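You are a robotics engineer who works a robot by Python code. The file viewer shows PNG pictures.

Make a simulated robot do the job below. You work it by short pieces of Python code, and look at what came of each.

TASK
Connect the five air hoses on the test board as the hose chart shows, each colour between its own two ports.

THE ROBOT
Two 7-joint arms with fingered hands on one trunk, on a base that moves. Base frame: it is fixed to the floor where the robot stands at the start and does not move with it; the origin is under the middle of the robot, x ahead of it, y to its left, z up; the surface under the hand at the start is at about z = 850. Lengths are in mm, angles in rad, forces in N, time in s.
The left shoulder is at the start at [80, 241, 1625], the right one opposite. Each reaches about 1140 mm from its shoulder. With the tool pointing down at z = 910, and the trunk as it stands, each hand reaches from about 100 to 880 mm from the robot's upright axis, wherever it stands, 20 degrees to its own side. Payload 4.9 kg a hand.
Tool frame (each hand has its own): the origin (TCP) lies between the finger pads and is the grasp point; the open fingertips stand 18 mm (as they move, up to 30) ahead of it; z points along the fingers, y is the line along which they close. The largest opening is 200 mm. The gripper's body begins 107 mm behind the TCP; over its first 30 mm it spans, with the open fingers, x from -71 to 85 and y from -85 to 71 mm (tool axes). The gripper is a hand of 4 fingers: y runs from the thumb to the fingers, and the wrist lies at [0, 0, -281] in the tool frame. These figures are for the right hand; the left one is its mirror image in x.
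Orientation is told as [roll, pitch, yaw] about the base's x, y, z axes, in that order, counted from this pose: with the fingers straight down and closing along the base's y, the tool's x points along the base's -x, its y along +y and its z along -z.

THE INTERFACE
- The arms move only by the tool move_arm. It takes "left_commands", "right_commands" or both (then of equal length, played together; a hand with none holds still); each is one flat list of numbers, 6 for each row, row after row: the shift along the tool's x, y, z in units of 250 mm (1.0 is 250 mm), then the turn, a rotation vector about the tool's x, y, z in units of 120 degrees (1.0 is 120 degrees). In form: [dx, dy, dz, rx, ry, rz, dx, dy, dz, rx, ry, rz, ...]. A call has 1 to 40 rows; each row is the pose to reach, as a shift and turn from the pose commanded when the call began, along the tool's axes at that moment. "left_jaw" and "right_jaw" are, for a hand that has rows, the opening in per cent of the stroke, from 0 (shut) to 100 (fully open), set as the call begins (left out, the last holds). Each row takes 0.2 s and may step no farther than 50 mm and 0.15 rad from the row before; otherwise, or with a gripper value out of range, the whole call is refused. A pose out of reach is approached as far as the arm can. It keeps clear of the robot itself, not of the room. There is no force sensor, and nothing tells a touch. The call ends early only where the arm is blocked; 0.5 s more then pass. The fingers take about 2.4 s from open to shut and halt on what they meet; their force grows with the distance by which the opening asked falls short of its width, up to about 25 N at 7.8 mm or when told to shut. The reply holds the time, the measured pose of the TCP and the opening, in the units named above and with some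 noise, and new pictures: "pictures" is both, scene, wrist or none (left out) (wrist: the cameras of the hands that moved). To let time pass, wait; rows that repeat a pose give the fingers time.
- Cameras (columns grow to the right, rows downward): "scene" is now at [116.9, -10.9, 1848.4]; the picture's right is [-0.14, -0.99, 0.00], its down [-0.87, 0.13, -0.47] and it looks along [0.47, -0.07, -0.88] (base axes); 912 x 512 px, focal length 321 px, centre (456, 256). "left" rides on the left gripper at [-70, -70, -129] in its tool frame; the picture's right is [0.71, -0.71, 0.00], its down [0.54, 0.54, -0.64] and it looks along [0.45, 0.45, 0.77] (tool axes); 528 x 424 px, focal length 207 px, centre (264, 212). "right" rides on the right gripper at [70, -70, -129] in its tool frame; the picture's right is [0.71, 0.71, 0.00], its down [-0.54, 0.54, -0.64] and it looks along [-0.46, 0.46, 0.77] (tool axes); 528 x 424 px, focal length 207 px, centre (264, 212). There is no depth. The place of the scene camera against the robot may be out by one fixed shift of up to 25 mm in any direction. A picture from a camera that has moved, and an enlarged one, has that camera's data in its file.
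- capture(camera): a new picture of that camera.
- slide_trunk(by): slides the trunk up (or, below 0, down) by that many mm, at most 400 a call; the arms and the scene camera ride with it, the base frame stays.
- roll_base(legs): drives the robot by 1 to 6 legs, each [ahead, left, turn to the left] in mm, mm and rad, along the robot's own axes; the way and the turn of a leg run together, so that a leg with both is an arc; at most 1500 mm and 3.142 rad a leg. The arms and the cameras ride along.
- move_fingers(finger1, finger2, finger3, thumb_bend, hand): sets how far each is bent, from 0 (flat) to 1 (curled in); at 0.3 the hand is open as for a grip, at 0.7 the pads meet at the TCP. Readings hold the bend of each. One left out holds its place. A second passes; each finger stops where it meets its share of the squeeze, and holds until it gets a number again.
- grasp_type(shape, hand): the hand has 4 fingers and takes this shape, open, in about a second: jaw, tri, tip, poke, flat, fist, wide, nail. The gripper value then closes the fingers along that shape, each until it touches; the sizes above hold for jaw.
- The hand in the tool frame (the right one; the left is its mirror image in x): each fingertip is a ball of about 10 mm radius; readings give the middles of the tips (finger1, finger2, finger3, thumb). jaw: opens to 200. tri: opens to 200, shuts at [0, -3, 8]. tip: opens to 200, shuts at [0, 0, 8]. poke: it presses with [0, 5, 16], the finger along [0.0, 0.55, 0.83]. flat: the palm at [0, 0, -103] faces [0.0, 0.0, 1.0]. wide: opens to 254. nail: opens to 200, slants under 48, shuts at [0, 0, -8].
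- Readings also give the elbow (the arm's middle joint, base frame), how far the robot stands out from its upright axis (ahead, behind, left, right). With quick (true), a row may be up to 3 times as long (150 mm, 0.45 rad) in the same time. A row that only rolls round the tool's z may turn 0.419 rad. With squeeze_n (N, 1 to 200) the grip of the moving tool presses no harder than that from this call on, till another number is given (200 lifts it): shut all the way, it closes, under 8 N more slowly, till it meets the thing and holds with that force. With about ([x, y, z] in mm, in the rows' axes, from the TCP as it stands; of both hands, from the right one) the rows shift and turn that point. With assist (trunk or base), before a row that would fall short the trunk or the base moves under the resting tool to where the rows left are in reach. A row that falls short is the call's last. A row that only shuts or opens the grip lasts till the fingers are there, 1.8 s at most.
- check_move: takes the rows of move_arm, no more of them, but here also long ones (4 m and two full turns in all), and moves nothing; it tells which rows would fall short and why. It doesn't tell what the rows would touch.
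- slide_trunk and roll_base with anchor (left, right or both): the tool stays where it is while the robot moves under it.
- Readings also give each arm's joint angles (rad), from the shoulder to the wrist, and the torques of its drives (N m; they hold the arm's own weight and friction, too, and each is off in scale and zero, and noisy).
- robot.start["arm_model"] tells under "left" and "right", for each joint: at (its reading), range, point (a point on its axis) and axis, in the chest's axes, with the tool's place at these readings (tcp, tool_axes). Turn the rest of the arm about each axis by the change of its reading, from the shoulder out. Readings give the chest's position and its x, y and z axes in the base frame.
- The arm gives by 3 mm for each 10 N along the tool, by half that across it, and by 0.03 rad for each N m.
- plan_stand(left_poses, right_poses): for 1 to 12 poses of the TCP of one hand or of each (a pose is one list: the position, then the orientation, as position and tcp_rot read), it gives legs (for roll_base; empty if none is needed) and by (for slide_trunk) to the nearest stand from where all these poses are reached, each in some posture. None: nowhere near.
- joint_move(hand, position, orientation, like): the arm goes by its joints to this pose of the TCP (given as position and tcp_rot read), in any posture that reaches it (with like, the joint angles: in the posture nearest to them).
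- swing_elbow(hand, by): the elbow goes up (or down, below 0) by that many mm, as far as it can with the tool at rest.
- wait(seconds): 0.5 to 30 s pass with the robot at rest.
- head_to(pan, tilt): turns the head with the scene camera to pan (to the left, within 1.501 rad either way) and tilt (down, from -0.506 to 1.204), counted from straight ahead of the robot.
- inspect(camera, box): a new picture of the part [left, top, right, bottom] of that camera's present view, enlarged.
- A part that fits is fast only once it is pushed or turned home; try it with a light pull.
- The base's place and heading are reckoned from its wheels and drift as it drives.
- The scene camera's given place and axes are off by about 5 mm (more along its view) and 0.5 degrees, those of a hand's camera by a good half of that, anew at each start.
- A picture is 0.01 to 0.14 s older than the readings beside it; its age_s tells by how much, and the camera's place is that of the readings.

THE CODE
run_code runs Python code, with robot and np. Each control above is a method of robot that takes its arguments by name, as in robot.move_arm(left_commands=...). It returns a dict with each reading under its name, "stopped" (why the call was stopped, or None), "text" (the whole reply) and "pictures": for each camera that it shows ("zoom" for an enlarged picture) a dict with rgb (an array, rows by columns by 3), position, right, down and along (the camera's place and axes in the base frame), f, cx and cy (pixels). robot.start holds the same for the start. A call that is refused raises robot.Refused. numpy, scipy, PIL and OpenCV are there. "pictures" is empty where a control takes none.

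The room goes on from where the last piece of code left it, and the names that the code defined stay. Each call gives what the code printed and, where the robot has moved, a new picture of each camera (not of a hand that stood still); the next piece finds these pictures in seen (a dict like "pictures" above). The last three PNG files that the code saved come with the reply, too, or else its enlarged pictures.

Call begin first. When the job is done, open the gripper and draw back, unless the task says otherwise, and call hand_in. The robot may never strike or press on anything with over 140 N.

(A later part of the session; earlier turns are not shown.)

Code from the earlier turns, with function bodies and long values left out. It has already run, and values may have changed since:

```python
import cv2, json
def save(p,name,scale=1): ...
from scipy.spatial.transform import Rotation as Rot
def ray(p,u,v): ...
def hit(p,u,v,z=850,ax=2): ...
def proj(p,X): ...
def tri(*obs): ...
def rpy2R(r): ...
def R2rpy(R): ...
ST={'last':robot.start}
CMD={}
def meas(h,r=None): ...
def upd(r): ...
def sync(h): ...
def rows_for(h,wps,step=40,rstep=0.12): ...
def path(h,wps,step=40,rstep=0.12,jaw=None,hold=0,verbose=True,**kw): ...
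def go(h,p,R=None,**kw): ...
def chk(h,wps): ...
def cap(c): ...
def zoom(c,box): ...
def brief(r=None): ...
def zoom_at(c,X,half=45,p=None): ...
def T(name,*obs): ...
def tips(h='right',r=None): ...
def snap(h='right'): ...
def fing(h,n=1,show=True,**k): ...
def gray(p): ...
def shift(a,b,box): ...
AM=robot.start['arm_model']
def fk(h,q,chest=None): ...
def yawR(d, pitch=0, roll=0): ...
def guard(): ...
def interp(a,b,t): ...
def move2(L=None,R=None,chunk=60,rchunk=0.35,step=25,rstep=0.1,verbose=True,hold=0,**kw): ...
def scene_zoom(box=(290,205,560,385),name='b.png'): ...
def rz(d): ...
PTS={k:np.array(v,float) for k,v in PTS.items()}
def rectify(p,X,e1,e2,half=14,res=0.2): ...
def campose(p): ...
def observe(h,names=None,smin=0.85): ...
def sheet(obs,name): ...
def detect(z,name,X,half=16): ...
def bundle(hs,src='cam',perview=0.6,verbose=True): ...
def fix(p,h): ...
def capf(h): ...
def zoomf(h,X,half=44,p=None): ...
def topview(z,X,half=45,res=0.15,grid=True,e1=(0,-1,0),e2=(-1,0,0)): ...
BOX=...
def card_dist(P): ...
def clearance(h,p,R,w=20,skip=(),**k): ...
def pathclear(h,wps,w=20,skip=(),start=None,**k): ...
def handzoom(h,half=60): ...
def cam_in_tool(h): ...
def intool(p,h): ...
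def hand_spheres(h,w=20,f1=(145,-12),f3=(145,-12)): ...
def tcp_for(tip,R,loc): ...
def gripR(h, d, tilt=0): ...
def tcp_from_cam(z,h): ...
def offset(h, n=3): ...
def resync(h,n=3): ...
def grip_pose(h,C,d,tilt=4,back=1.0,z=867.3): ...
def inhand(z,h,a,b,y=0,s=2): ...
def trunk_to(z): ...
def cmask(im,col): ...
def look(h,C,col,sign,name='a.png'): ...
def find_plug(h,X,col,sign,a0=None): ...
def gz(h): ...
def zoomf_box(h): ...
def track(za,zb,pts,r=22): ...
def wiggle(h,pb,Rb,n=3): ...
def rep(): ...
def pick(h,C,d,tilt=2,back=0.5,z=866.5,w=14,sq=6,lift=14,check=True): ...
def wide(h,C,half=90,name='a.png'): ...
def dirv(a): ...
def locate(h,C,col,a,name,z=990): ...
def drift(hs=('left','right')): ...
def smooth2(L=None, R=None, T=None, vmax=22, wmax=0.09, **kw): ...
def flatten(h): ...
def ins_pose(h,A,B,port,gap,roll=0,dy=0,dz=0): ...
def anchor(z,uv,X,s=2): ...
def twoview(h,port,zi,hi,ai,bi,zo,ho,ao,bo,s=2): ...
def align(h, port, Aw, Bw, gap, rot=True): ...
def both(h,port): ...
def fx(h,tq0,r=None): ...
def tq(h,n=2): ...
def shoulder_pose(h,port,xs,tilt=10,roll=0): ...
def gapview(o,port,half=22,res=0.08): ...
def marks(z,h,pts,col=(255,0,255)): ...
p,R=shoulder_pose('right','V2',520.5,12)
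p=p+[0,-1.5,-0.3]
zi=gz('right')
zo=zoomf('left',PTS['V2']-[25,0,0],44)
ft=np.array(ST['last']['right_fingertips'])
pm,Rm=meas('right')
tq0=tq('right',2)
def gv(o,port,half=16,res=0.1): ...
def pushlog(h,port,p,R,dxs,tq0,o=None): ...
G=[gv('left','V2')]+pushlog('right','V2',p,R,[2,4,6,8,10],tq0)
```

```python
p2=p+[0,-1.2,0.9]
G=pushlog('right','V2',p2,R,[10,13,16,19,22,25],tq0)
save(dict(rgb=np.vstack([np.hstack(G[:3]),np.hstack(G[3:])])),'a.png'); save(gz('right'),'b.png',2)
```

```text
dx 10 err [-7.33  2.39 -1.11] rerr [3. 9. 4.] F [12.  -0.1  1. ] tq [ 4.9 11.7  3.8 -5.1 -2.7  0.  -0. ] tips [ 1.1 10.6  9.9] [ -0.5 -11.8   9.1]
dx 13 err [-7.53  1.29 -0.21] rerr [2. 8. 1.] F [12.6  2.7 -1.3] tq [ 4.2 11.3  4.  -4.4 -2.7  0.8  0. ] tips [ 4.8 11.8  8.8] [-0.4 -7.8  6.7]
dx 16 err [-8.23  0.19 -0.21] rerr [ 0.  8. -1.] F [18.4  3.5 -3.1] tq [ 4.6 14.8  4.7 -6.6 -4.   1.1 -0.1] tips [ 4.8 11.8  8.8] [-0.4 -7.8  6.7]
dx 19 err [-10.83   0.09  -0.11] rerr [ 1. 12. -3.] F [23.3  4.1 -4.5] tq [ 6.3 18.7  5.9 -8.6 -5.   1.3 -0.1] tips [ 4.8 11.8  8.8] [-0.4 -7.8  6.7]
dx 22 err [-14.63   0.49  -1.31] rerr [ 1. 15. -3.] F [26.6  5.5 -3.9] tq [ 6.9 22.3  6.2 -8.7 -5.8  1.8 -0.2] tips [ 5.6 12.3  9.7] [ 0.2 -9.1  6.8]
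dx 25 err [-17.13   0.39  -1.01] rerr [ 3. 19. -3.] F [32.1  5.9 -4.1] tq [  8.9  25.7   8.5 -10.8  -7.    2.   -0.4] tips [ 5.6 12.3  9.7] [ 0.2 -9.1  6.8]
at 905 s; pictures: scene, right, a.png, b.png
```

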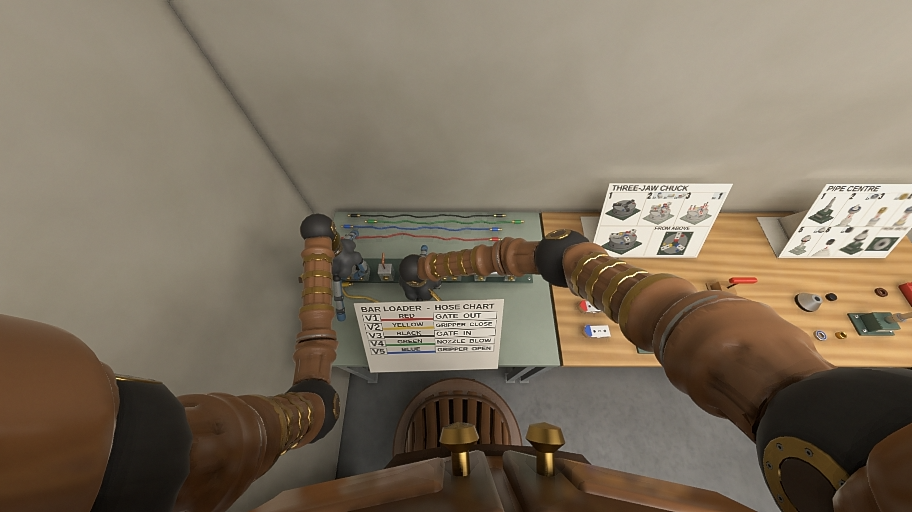

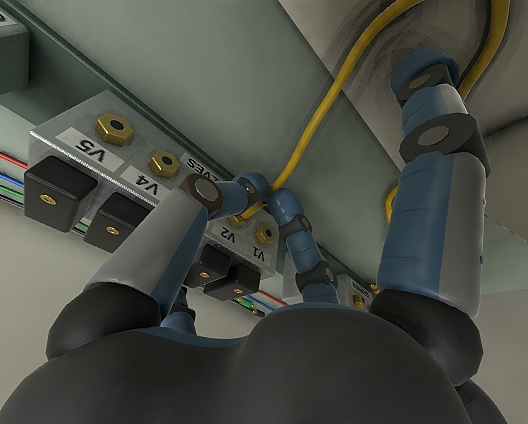

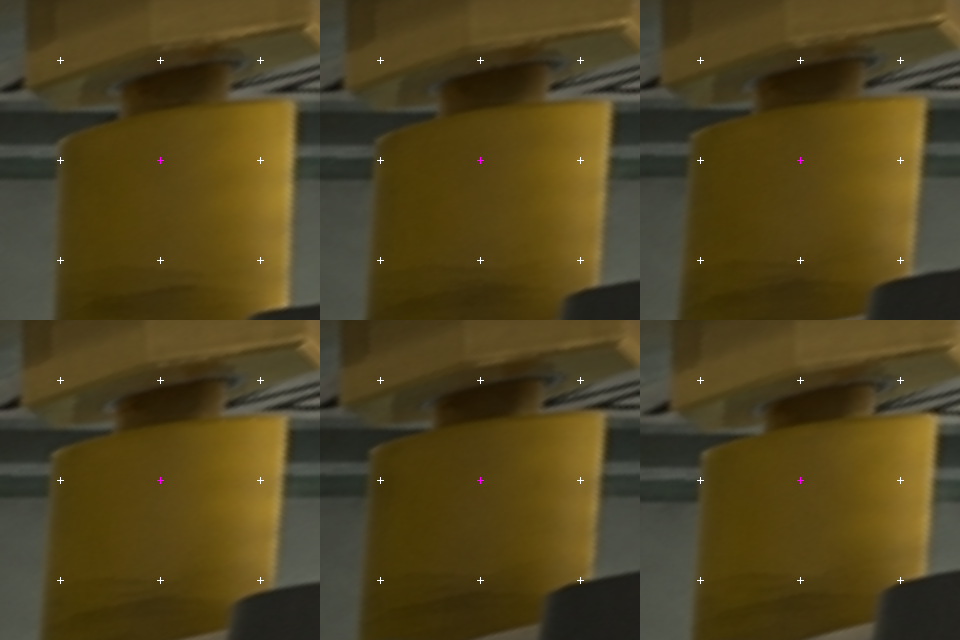

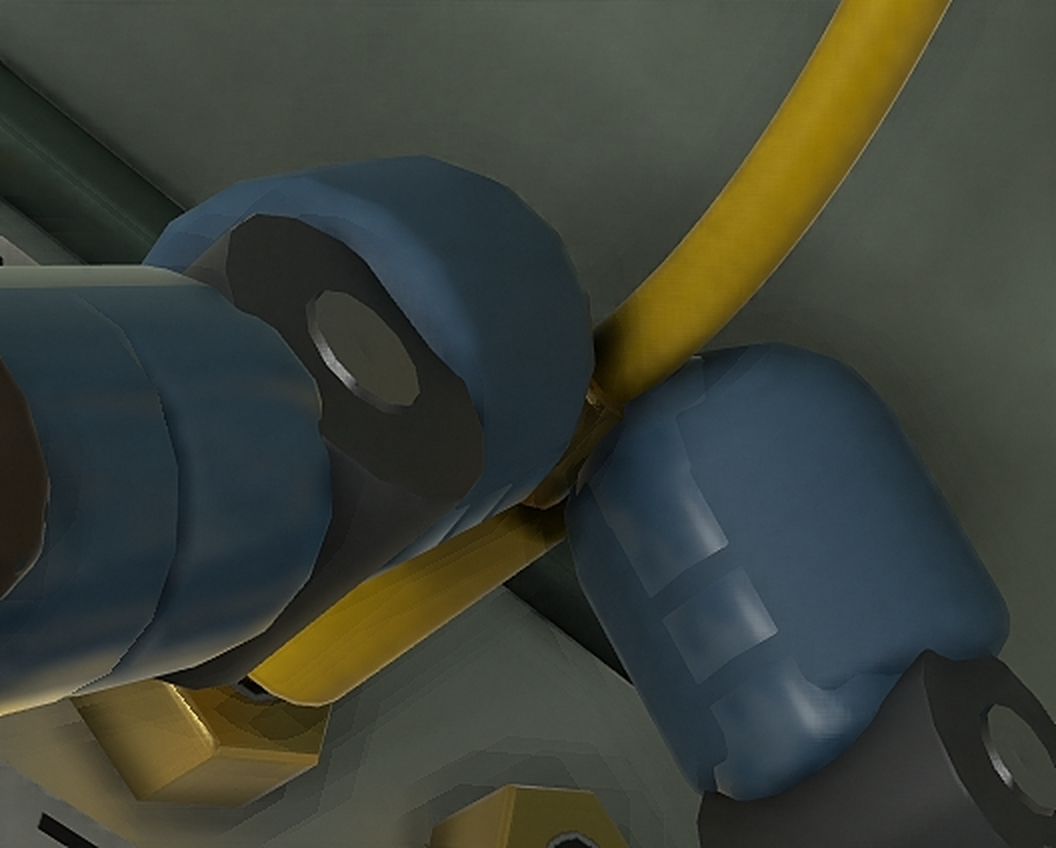

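```python
def pushlog2(h,port,p,R,ds,tq0,o=None,hold=2):
    o=o or ('left' if h=='right' else 'right'); out=[]
    for d in ds:
        go(h,p+np.array(d,float),R,step=1.5,hold=hold,verbose=False)
        pm,Rm=meas(h); r=ST['last']; ft=np.array(r[h+'_fingertips'])
        print('d',d,'err',pm-CMD[h][0],'F',np.round(fx(h,tq0),1),'tq56',np.round(np.array(r[h+'_joint torques'])-tq0,1)[4:6],'tips',ft[1],ft[3],'mid',pm+Rm@(ft[1]+ft[3])/2)
        out.append(gv(o,port))
    return out
def grid(G,n=3,name='a.png'):
    G=list(G)
    while len(G)%n: G.append(G[0]*0)
    save(dict(rgb=np.vstack([np.hstack(G[i:i+n]) for i in range(0,len(G),n)])),name)
G=pushlog2('right','V2',p2,R,[(23,-1.2,0.6),(23,-2.4,1.2),(23,-3.6,1.8),(23,-4.8,2.2)],tq0)
grid(G,2); save(gz('right'),'b.png',2)
```

```text
d (23, -1.2, 0.6) err [-13.63   1.29  -0.41] F [27.   4.  -3.8] tq56 [-5.9  1.4] tips [ 5.6 12.3  9.7] [ 0.2 -9.1  6.8] mid [526.83  48.93 896.45]
d (23, -2.4, 1.2) err [-11.13   2.19  -1.71] F [22.2  2.2 -1.6] tq56 [-4.9  0.9] tips [ 5.6 12.3  9.7] [ 0.2 -9.1  6.8] mid [529.36  48.63 895.75]
d (23, -3.6, 1.8) err [-11.03   2.99  -2.11] F [22.1  0.5 -0.8] tq56 [-5.   0.4] tips [ 5.6 12.3  9.7] [ 0.2 -9.1  6.8] mid [529.46  48.24 895.95]
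d (23, -4.8, 2.2) err [-11.43   3.69  -0.01] F [19.9 -1.8 -2. ] tq56 [-4.4 -0.3] tips [ 5.6 12.3  9.7] [-0.5 -8.   6.9] mid [529.44  48.31 898.47]
at 908 s; pictures: scene, right, a.png, b.png
```

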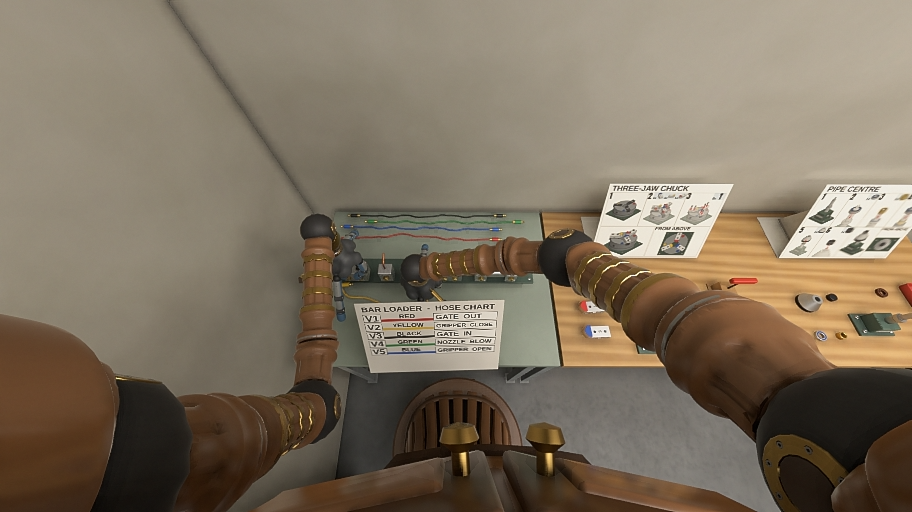

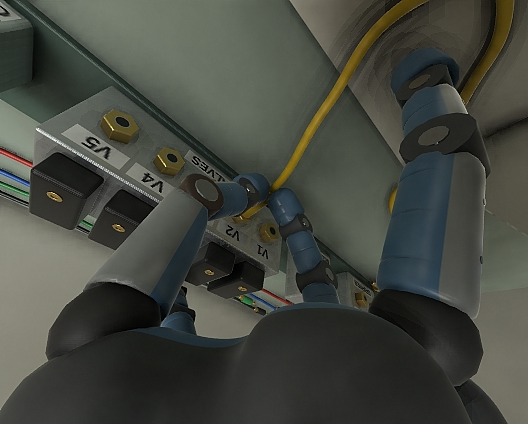

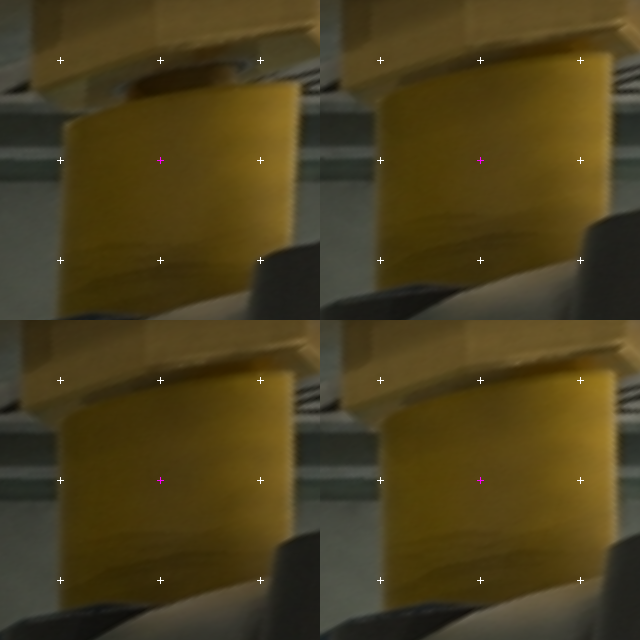

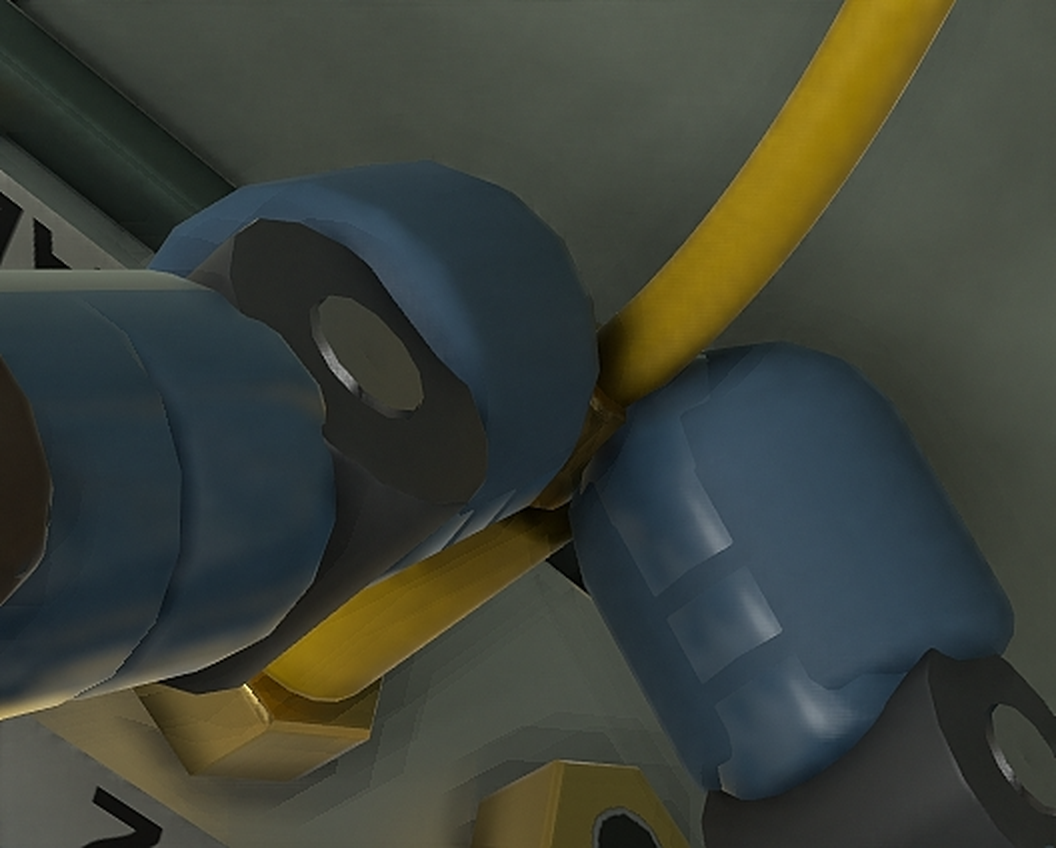

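```python
G=pushlog2('right','V2',p2,R,[(12,-2.0,1.0),(6,-0.5,0.3),(1,0,0),(-3,0.3,0),(-6,0.5,0),(4,0,0)],tq0)
grid(G,3); save(gz('right'),'b.png',2)
```

```text
d (12, -2.0, 1.0) err [-1.23  0.99  1.79] F [1.  0.2 1.2] tq56 [-0.3  0.1] tips [ 5.5 12.4  9.5] [-0.5 -8.   6.9] mid [528.76  48.42 899.17]
d (6, -0.5, 0.3) err [2.57 0.59 2.59] F [-4.5 -1.1 -1.1] tq56 [ 1.  -0.3] tips [ 4.8 12.   8.7] [-0.5 -8.   6.9] mid [526.86  49.32 899.72]
d (1, 0, 0) err [5.07 1.19 0.59] F [-8.6 -0.  -1.8] tq56 [2.  0.1] tips [ 1.7 12.3 10.3] [ 0.4 -7.3  6. ] mid [525.54  50.92 897.32]
d (-3, 0.3, 0) err [4.27 1.59 0.59] F [-8.9 -1.7  0.7] tq56 [ 2.  -0.4] tips [-2.6 11.8  9.5] [ 0.7 -3.6  4.7] mid [522.46  53.23 898.79]
d (-6, 0.5, 0) err [4.67 1.29 1.59] F [-11.7  -1.9   1.9] tq56 [ 2.5 -0.4] tips [-3.  10.8  8.5] [ 0.7 -3.6  4.7] mid [519.96  52.63 900.32]
d (4, 0, 0) err [-4.03  1.29  0.19] F [ 5.3 -1.4 -1.3] tq56 [-1.1 -0.4] tips [-2.3 11.3 10.3] [ 0.7 -3.6  4.7] mid [521.04  52.38 897.95]
at 917 s; pictures: scene, right, a.png, b.png
```

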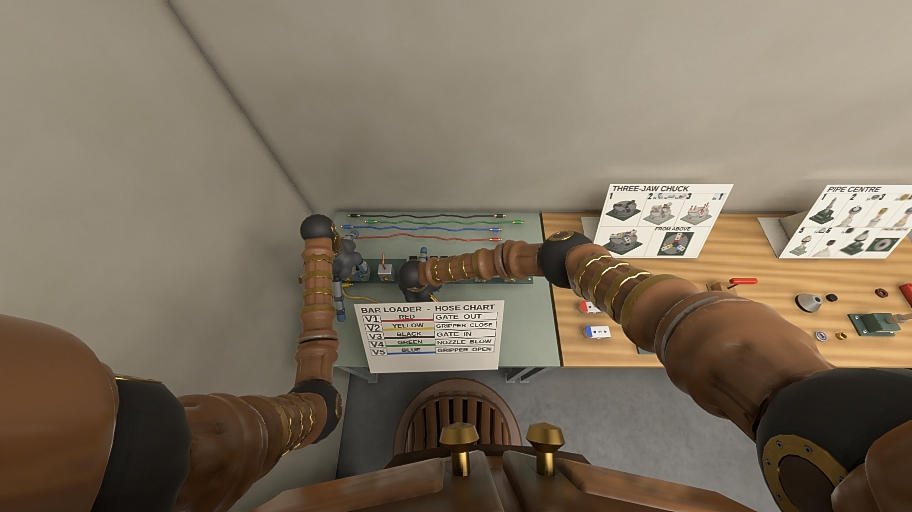

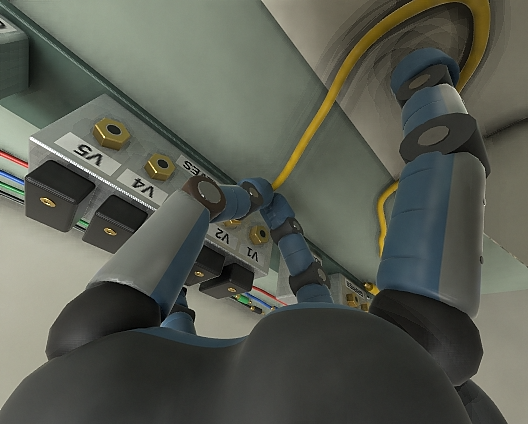

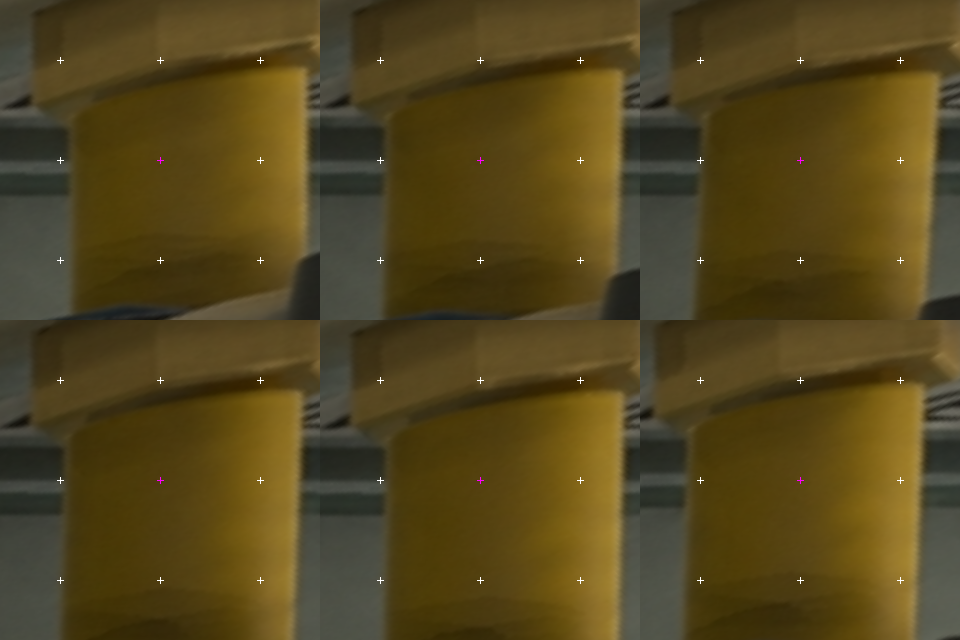

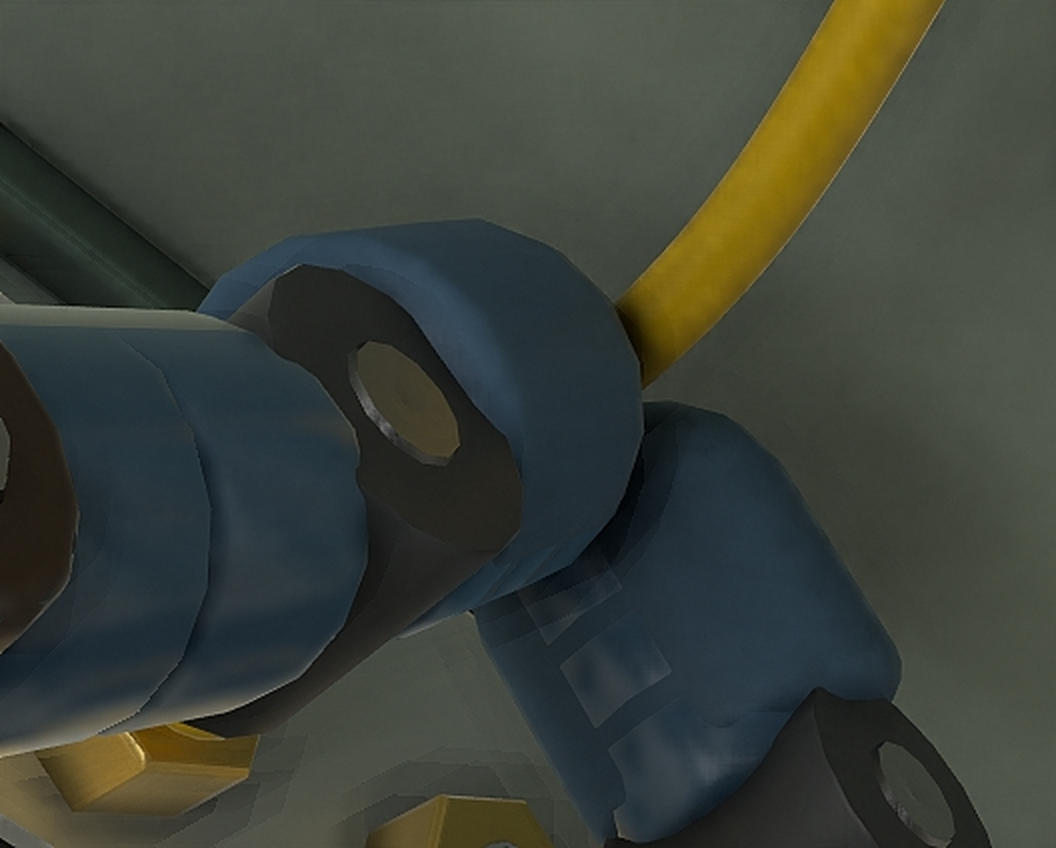

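```python
go('right',p2+[0,0,0],R,jaw=11,hold=6,squeeze_n=30,verbose=False); tips('right')
move2(R=(p2+[6,0,30],R),step=8,verbose=False); move2(R=((562,55,1000),yawR(0,pitch=-8)),hold=1)
upd(robot.wait(seconds=0.6))
zi=zoomf('right',PTS['V2']-[15,0,0],44); save(dict(rgb=topview(zi,PTS['V2']-[15,0,0],32,0.1)),'a.png')
wide('left',(520,320),110,'b.png')
C,d,im=find_plug('left',(558,345),'yellow',1,a0=-75); save(dict(rgb=im),'c.png')
```

```text
tip 22.4 [0.0, 0.66, 0.0, 0.65] [[142.5, 0.4, -11.1], [0.4, 21.2, 9.0], [-146.4, 0.4, -14.8], [0.4, -21.1, 7.8]]
right at [ 561.6   54.8 1000.1] err [-0.4 -0.2  0.1] rerr [ 5. -0.  3.] elbow [424.6, -302.0, 1476.0] q [ 0.06  0.91 -1.88  1.24  0.83 -1.11 -0.09]
left yellow centre [560.38 343.12 857.5 ] dir -84.5 score 0.87
at 922 s; pictures: scene, right, a.png, b.png, c.png
```

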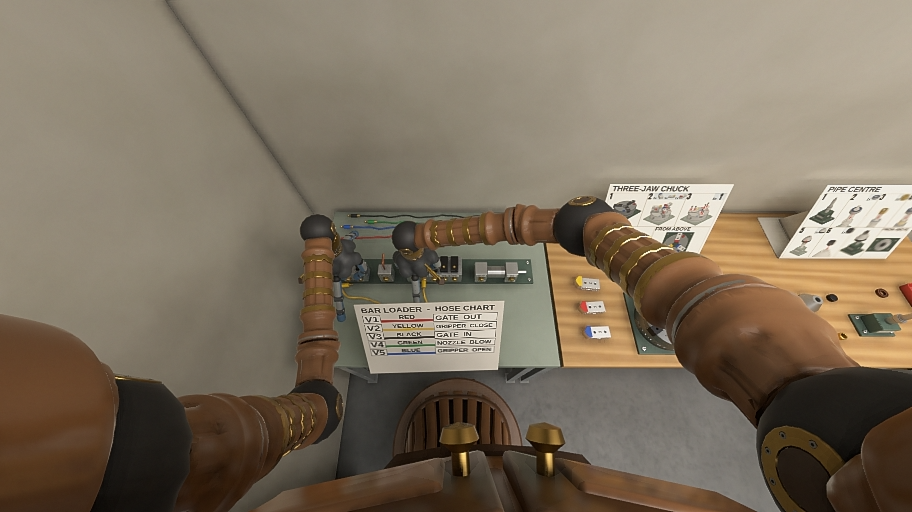

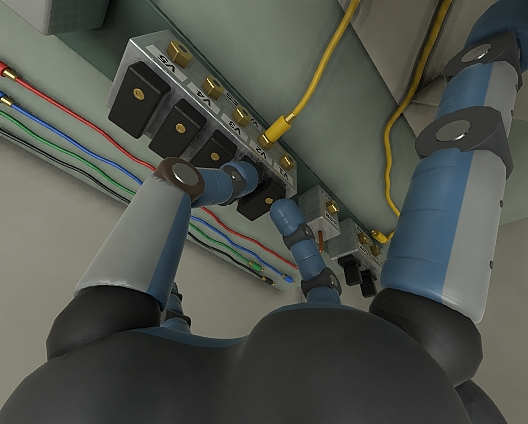

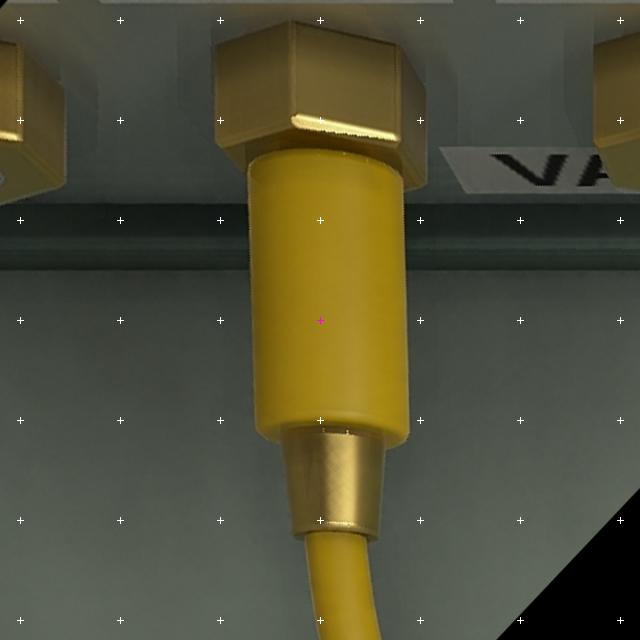

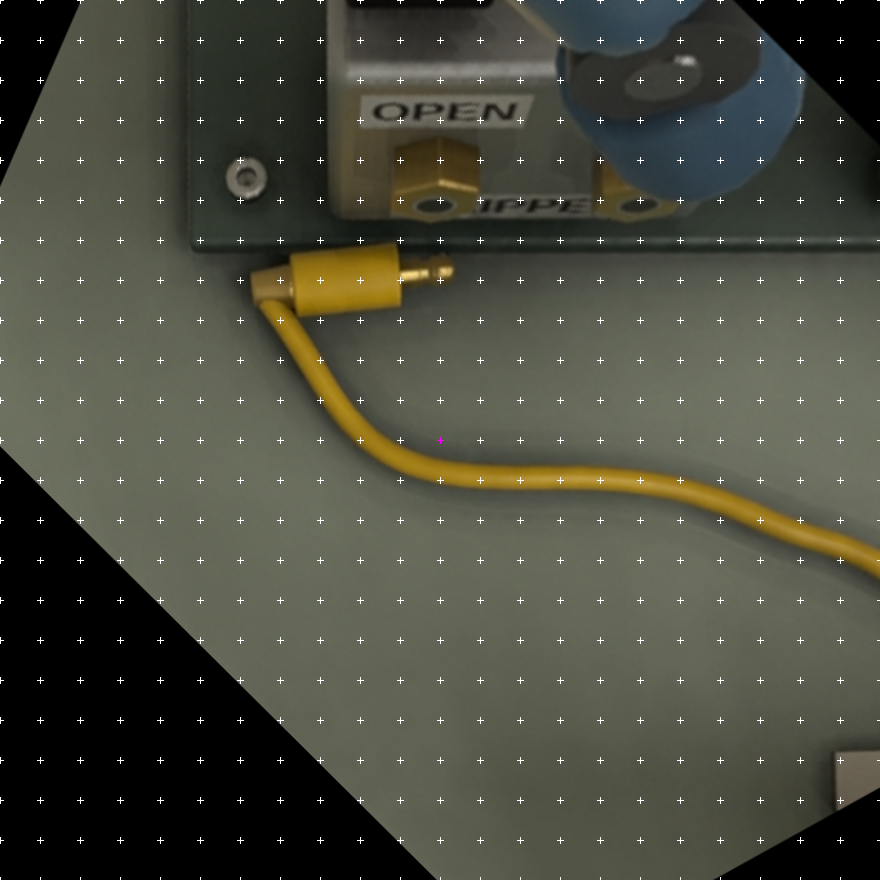

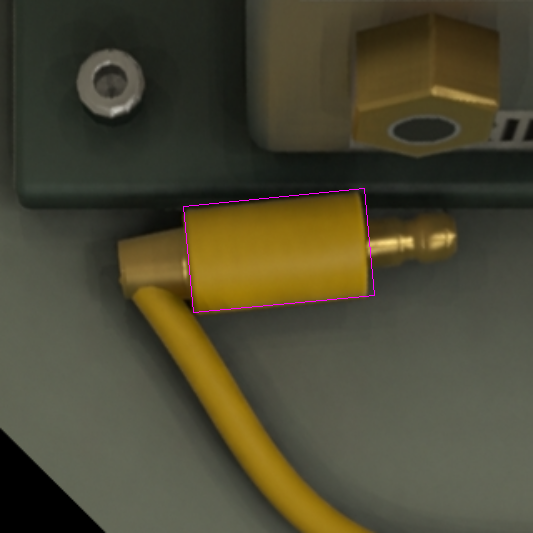

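```python
for n,P in PTS.items():
    if n[0]!='b': BOX['hex'+n]=(562,574,P[1]-10,P[1]+10,886,906)
BOX['plugV2']=(525,562,42,58,888,904)
R=gripR('left',dirv(32),0)
move2(L=((530,345,985),R),hold=2); upd(robot.wait(seconds=0.7))
C=np.array([526,342,853.]); z=zoomf('left',C,70); save(dict(rgb=topview(z,C,50,0.125)),'a.png')
for c in [(526,342),(521,338)]:
    p,R=grip_pose('left',np.array([*c,853.]),dirv(32),0,0,868.0)
    print(p,clearance('left',p,R,22,skip=('table',))[:4])
```

```text
left at [530.3 344.4 985.3] err [ 0.3 -0.6  0.3] rerr [6. 4. 5.] elbow [128.3, 229.1, 1318.8] q [ 1.38  0.13 -1.12  1.49  0.11 -1.55 -1.27]
[526. 342. 868.] [(-7.9, 'hexCLOSE', np.str_('f2')), (1.4, 'grip', np.str_('f2')), (4.8, 'jaws', np.str_('palm')), (5.3, 'hexOPEN', np.str_('f2'))]
[521. 338. 868.] [(-4.4, 'hexCLOSE', np.str_('f2')), (6.4, 'grip', np.str_('f2')), (7.5, 'jaws', np.str_('palm')), (11.7, 'hexOPEN', np.str_('f2'))]
at 925 s; pictures: scene, left, a.png
```

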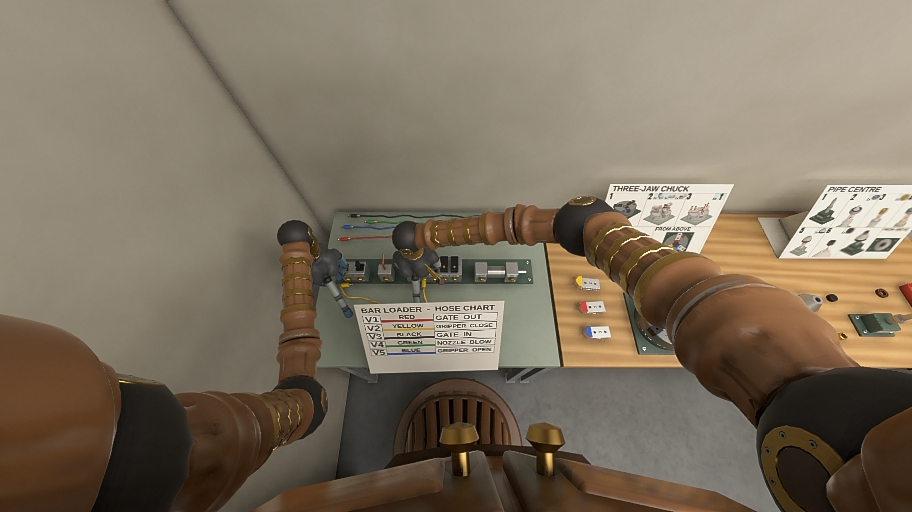

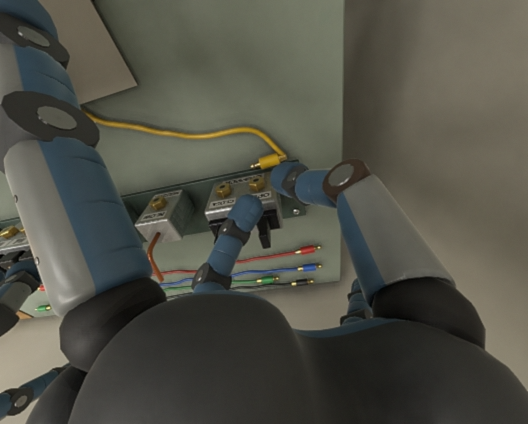

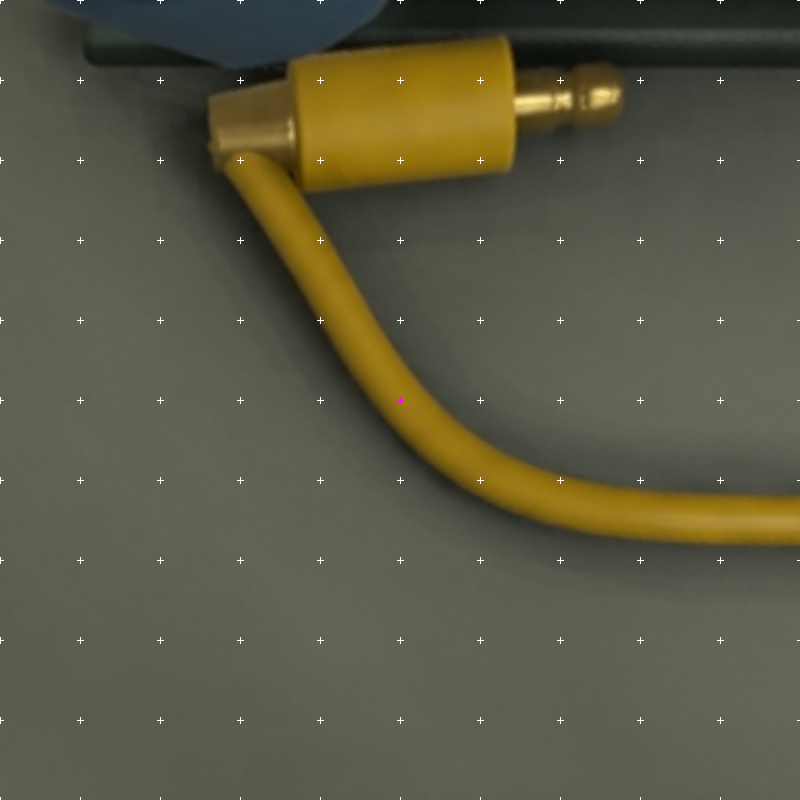

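```python
best=[]
for a in (10,15,20,25):
    for t in (0,3,5):
        p,R=grip_pose('left',np.array([526,342,853.]),dirv(a),t,0,868.0)
        print(a,t,clearance('left',p,R,22,skip=('table',))[:3])
```

```text
10 0 [(-2.7, 'jaws', np.str_('f3')), (0.2, 'grip', np.str_('f3')), (11.6, 'plate', np.str_('f3'))]
10 3 [(-3.2, 'jaws', np.str_('f3')), (1.1, 'grip', np.str_('f3')), (14.9, 'hexCLOSE', np.str_('f2'))]
10 5 [(-2.4, 'jaws', np.str_('f3')), (2.3, 'grip', np.str_('f3')), (16.6, 'hexCLOSE', np.str_('f2'))]
15 0 [(2.8, 'jaws', np.str_('f3')), (7.1, 'hexCLOSE', np.str_('f2')), (8.0, 'grip', np.str_('f3'))]
15 3 [(1.8, 'jaws', np.str_('f3')), (8.8, 'grip', np.str_('f3')), (9.6, 'hexCLOSE', np.str_('f2'))]
15 5 [(2.4, 'jaws', np.str_('f3')), (9.3, 'grip', np.str_('f3')), (11.2, 'hexCLOSE', np.str_('f2'))]
20 0 [(2.0, 'hexCLOSE', np.str_('f2')), (6.2, 'jaws', np.str_('palm')), (13.3, 'grip', np.str_('f2'))]
20 3 [(4.4, 'hexCLOSE', np.str_('f2')), (6.8, 'jaws', np.str_('f3')), (15.1, 'hexOPEN', np.str_('f2'))]
20 5 [(5.9, 'hexCLOSE', np.str_('f2')), (7.0, 'jaws', np.str_('f3')), (15.8, 'hexOPEN', np.str_('f2'))]
25 0 [(-2.8, 'hexCLOSE', np.str_('f2')), (5.5, 'jaws', np.str_('palm')), (8.2, 'grip', np.str_('f2'))]
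25 3 [(-0.6, 'hexCLOSE', np.str_('f2')), (10.5, 'jaws', np.str_('palm')), (10.6, 'grip', np.str_('f2'))]
25 5 [(0.9, 'hexCLOSE', np.str_('f2')), (11.6, 'jaws', np.str_('f3')), (12.2, 'grip', np.str_('f2'))]
at 925 s; pictures: none, as the robot has not moved
```

```python
p,R=grip_pose('left',np.array([524,340,853.]),dirv(19),5,0,868.3)
print(pathclear('left',[(p+[0,0,60],R),(p,R)],20,skip=('table',)))
move2(L=(p+[0,0,60],R),left_jaw=10,hold=1,verbose=False); move2(L=(p+[0,0,18],R),step=12,hold=2,verbose=False); resync('left',3)
move2(L=(p+[0,0,5],R),step=5,verbose=False); move2(L=(p,R),step=2,hold=2)
save(gz('left'),'a.png')
path('left',[(p,R),(p+[-1,0,0],R),(p+[-2,0,0],R),(p+[-3,0,0],R),(p+[-50,-12,0.3],R)],step=5,jaw=0,squeeze_n=8,hold=1); tips('left')
save(gz('left'),'b.png'); wide('left',(500,330),90,'c.png')
```

```text
[(5.3, 'jaws', np.str_('f3')), (9.2, 'hexCLOSE', np.str_('f2')), (13.7, 'grip', np.str_('f3')), (18.4, 'hexOPEN', np.str_('f2'))]
left at [524.3 339.4 869.3] err [ 0.96 -0.37  1.03] rerr [ 4.  5. -1.] elbow [129.8, 230.2, 1317.4] q [ 1.39  0.14 -1.18  1.2   0.12 -1.17 -1.48]
left at [473.7 327.8 871.9] err [0.36 0.03 3.33] rerr [-3. 10. -0.] w 0.0 t 934.4
tip 0.0 [0.26, 0.69, 0.26, 0.7] [[-115.1, 0.0, 6.4], [2.8, 4.4, 11.5], [116.6, 0.2, 5.4], [0.0, -7.6, 11.1]]
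at 935 s; pictures: scene, left, a.png, b.png, c.png
```

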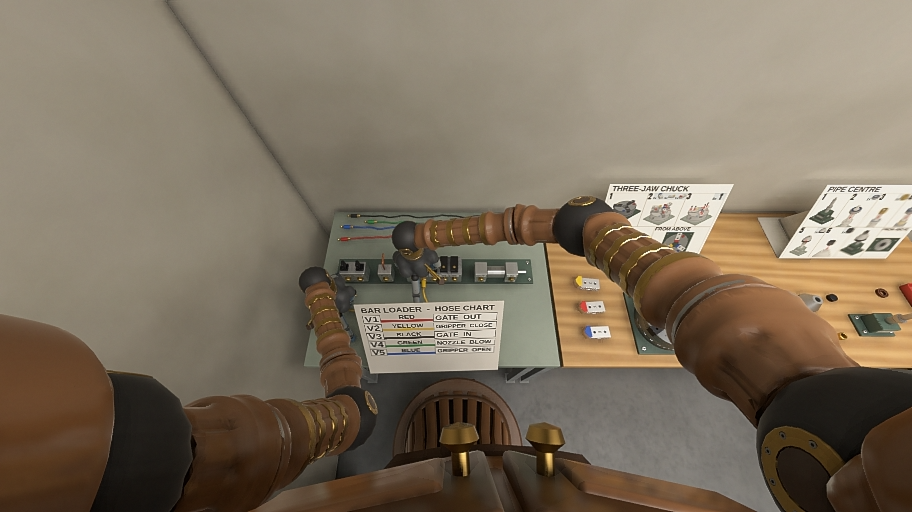

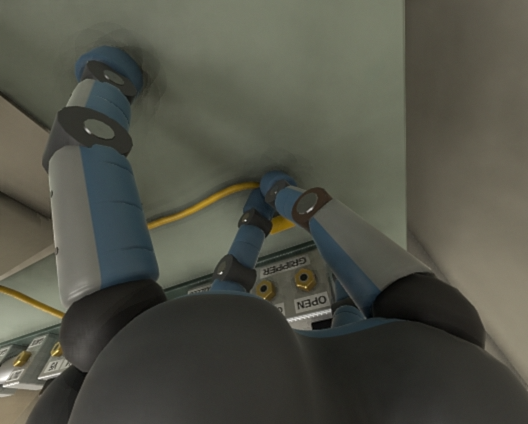

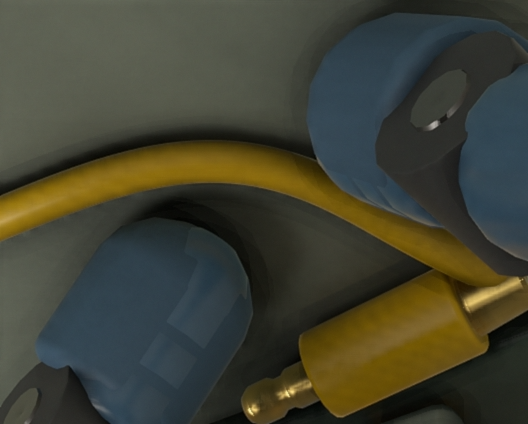

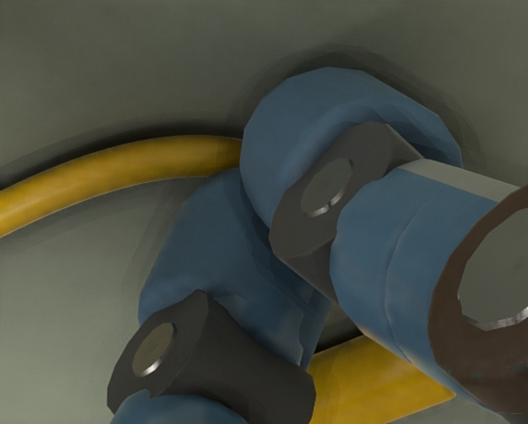

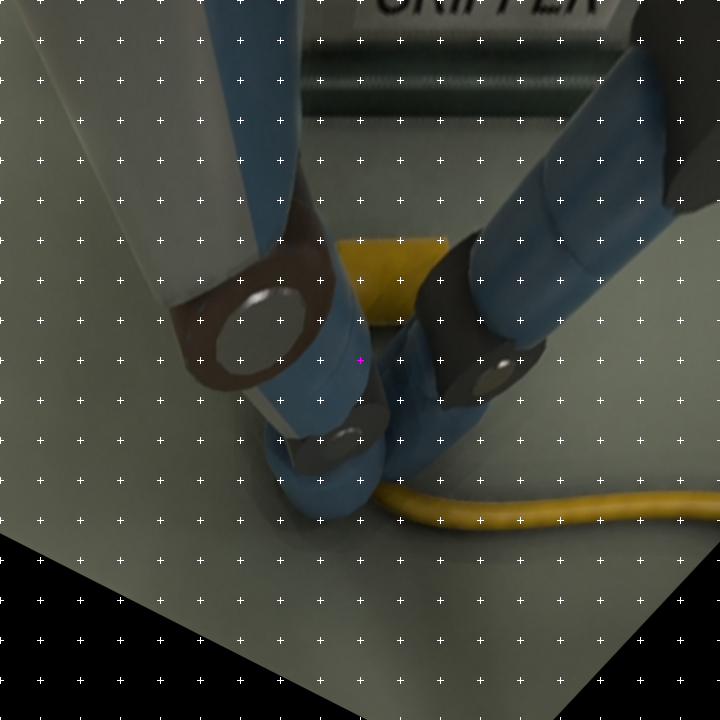

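```python
p,R=CMD['left']
path('left',[(p+[0,0,14],R),(p+[-22,6,22],R)],step=4,hold=1); tips('left')
save(gz('left'),'b.png'); wide('left',(480,330),90,'c.png')
save(zoomf('right',(490,325,860),30),'a.png')
```

```text
left at [451.9 333.3 890.3] err [ 0.56 -0.47 -0.27] rerr [ 1.  2. -1.] w 0.0 t 937.9
tip 0.0 [0.12, 0.71, 0.12, 0.7] [[-135.6, 0.0, -5.0], [1.4, 7.4, 8.2], [136.0, 0.3, -4.4], [0.6, -6.4, 7.8]]
at 943 s; pictures: scene, left, b.png, c.png, a.png
```

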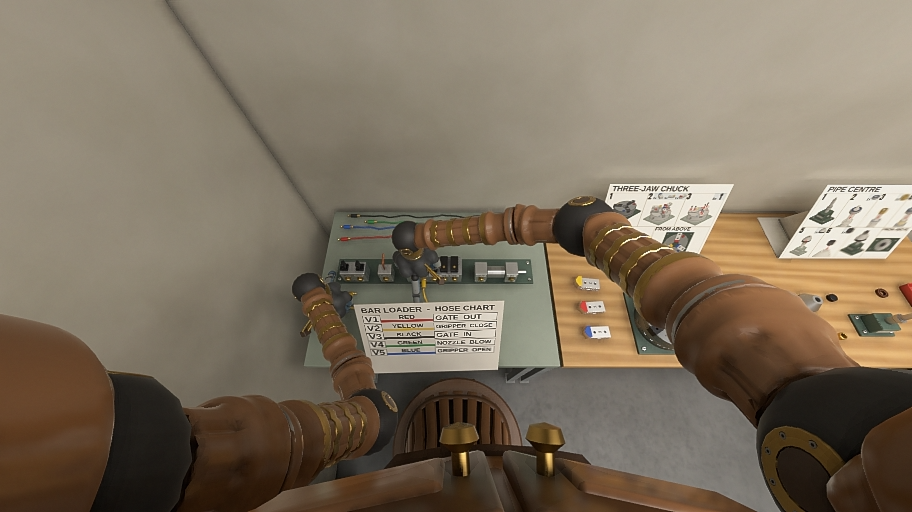

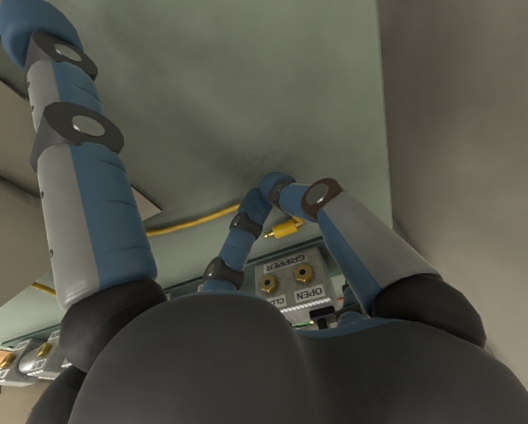

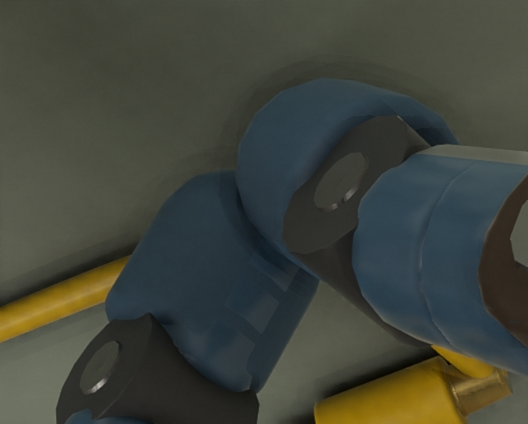

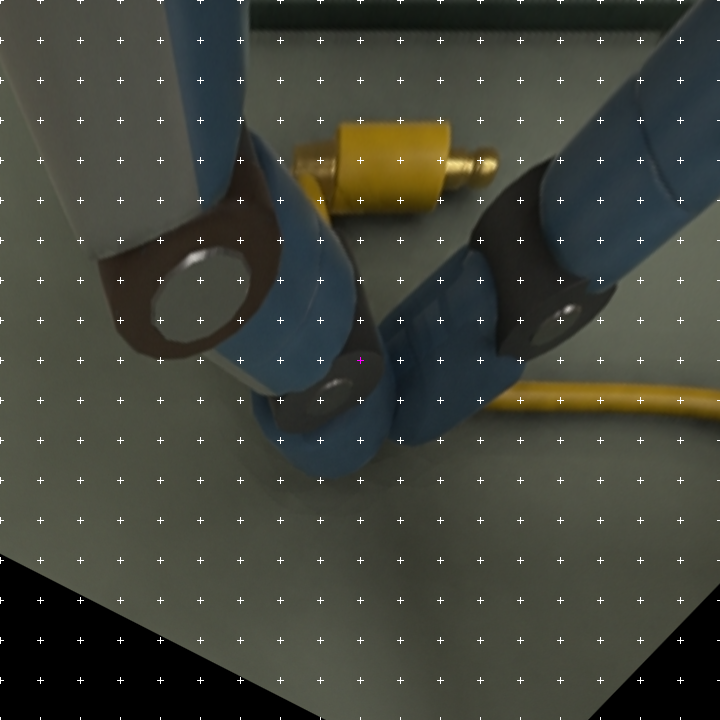

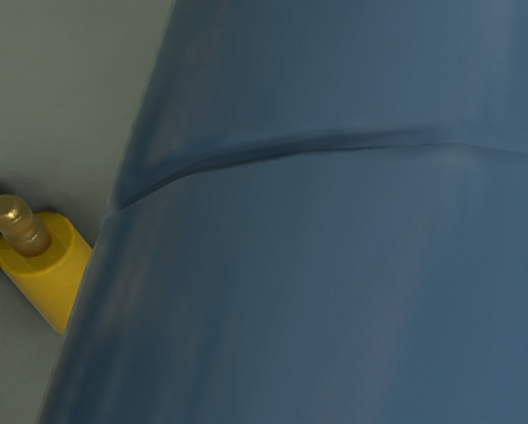

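```python
R=gripR('left',dirv(19),0)
move2(L=((495,335,985),R),left_jaw=10,hold=2); upd(robot.wait(seconds=0.7))
C=np.array([490,330,853.]); z=zoomf('left',C,80); save(dict(rgb=topview(z,C,60,0.15)),'a.png')
print(AM['left']['range'])
```

```text
left at [495.  335.4 983.6] err [ 0.   0.4 -1.4] rerr [-1.  4.  1.] elbow [117.1, 167.1, 1314.8] q [ 1.47 -0.03 -1.04  1.58 -0.03 -1.57 -1.67]
[[-1.8675, 1.8675], [-1.15192, 2.16421], [-2.56563, 2.56563], [0.03491, 2.56563], [-2.86234, 2.86234], [-2.00713, 2.00713], [-3.00197, 3.00197]]
at 948 s; pictures: scene, left, a.png
```

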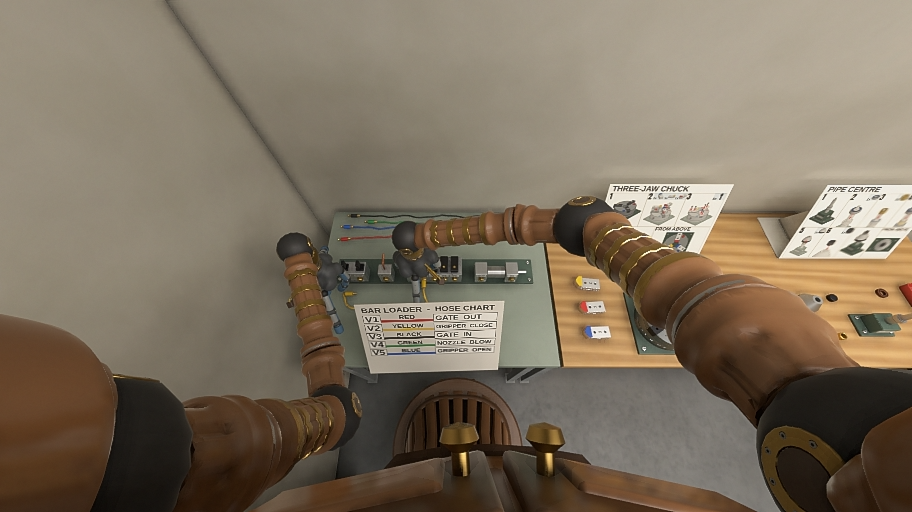

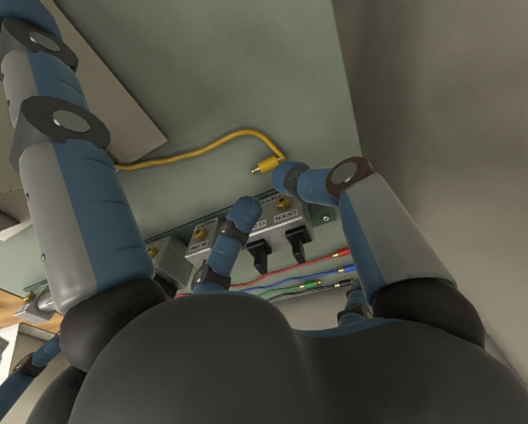

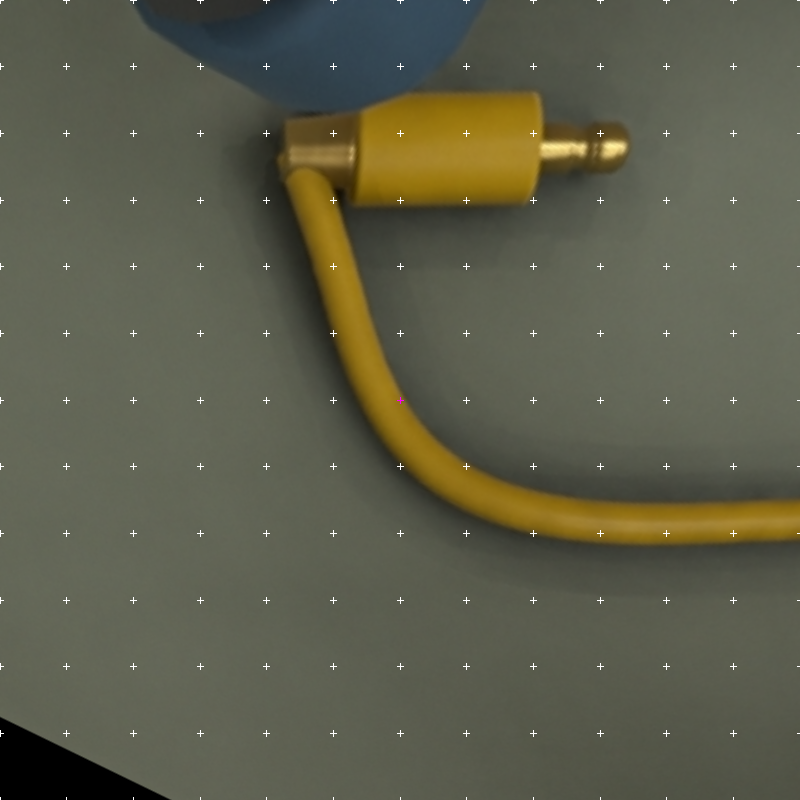

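```python
p,R=grip_pose('left',np.array([497,336,853.]),dirv(19),2,0,868.8)
print(pathclear('left',[(p+[0,0,60],R),(p,R),(p+[-48,25,0],R)],20,skip=('table',)))
move2(L=(p+[0,0,18],R),left_jaw=10,hold=2,verbose=False); resync('left',3)
move2(L=(p+[0,0,5],R),step=5,verbose=False); move2(L=(p,R),step=2,hold=2)
path('left',[(p,R),(p+[-1,0,0],R),(p+[-2,0,0],R),(p+[-3,0,0],R),(p+[-48,28,0.3],R)],step=4,jaw=0,squeeze_n=6,hold=3); tips('left')
p=CMD['left'][0]
path('left',[(p,R),(p+[0,0,1],R),(p+[0,0,2],R),(p+[0,0,30],R)],step=8,jaw=10,verbose=False)
move2(L=((490,345,985),R),hold=2); upd(robot.wait(seconds=0.7))
C=np.array([480,345,857.5]); z=zoomf('left',C,80); save(dict(rgb=topview(z,C,60,0.15)),'a.png')
```

```text
[(9.5, 'grip', np.str_('f3')), (10.1, 'jaws', np.str_('f3')), (17.5, 'plate', np.str_('f3')), (33.6, 'hexCLOSE', np.str_('f2'))]
left at [500.1 333.8 869.3] err [ 3.36 -2.11  0.5 ] rerr [ 3. -3. -5.] elbow [125.2, 204.1, 1314.6] q [ 1.44  0.07 -1.14  1.24  0.06 -1.23 -1.57]
left at [450.6 361.4 872.8] err [ 1.86 -2.51  3.7 ] rerr [ 2. -5. -5.] w 0.1 t 960.6
tip 0.1 [0.27, 0.69, 0.26, 0.7] [[-114.7, 1.0, 6.5], [1.7, 4.4, 12.3], [116.1, 0.5, 6.3], [-0.3, -6.5, 9.6]]
left at [492.2 342.1 985.8] err [ 2.2 -2.9  0.8] rerr [ 4. -3. -5.] elbow [113.3, 145.1, 1314.5] q [ 1.48 -0.08 -0.99  1.61 -0.07 -1.52 -1.74]
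at 966 s; pictures: scene, left, a.png
```

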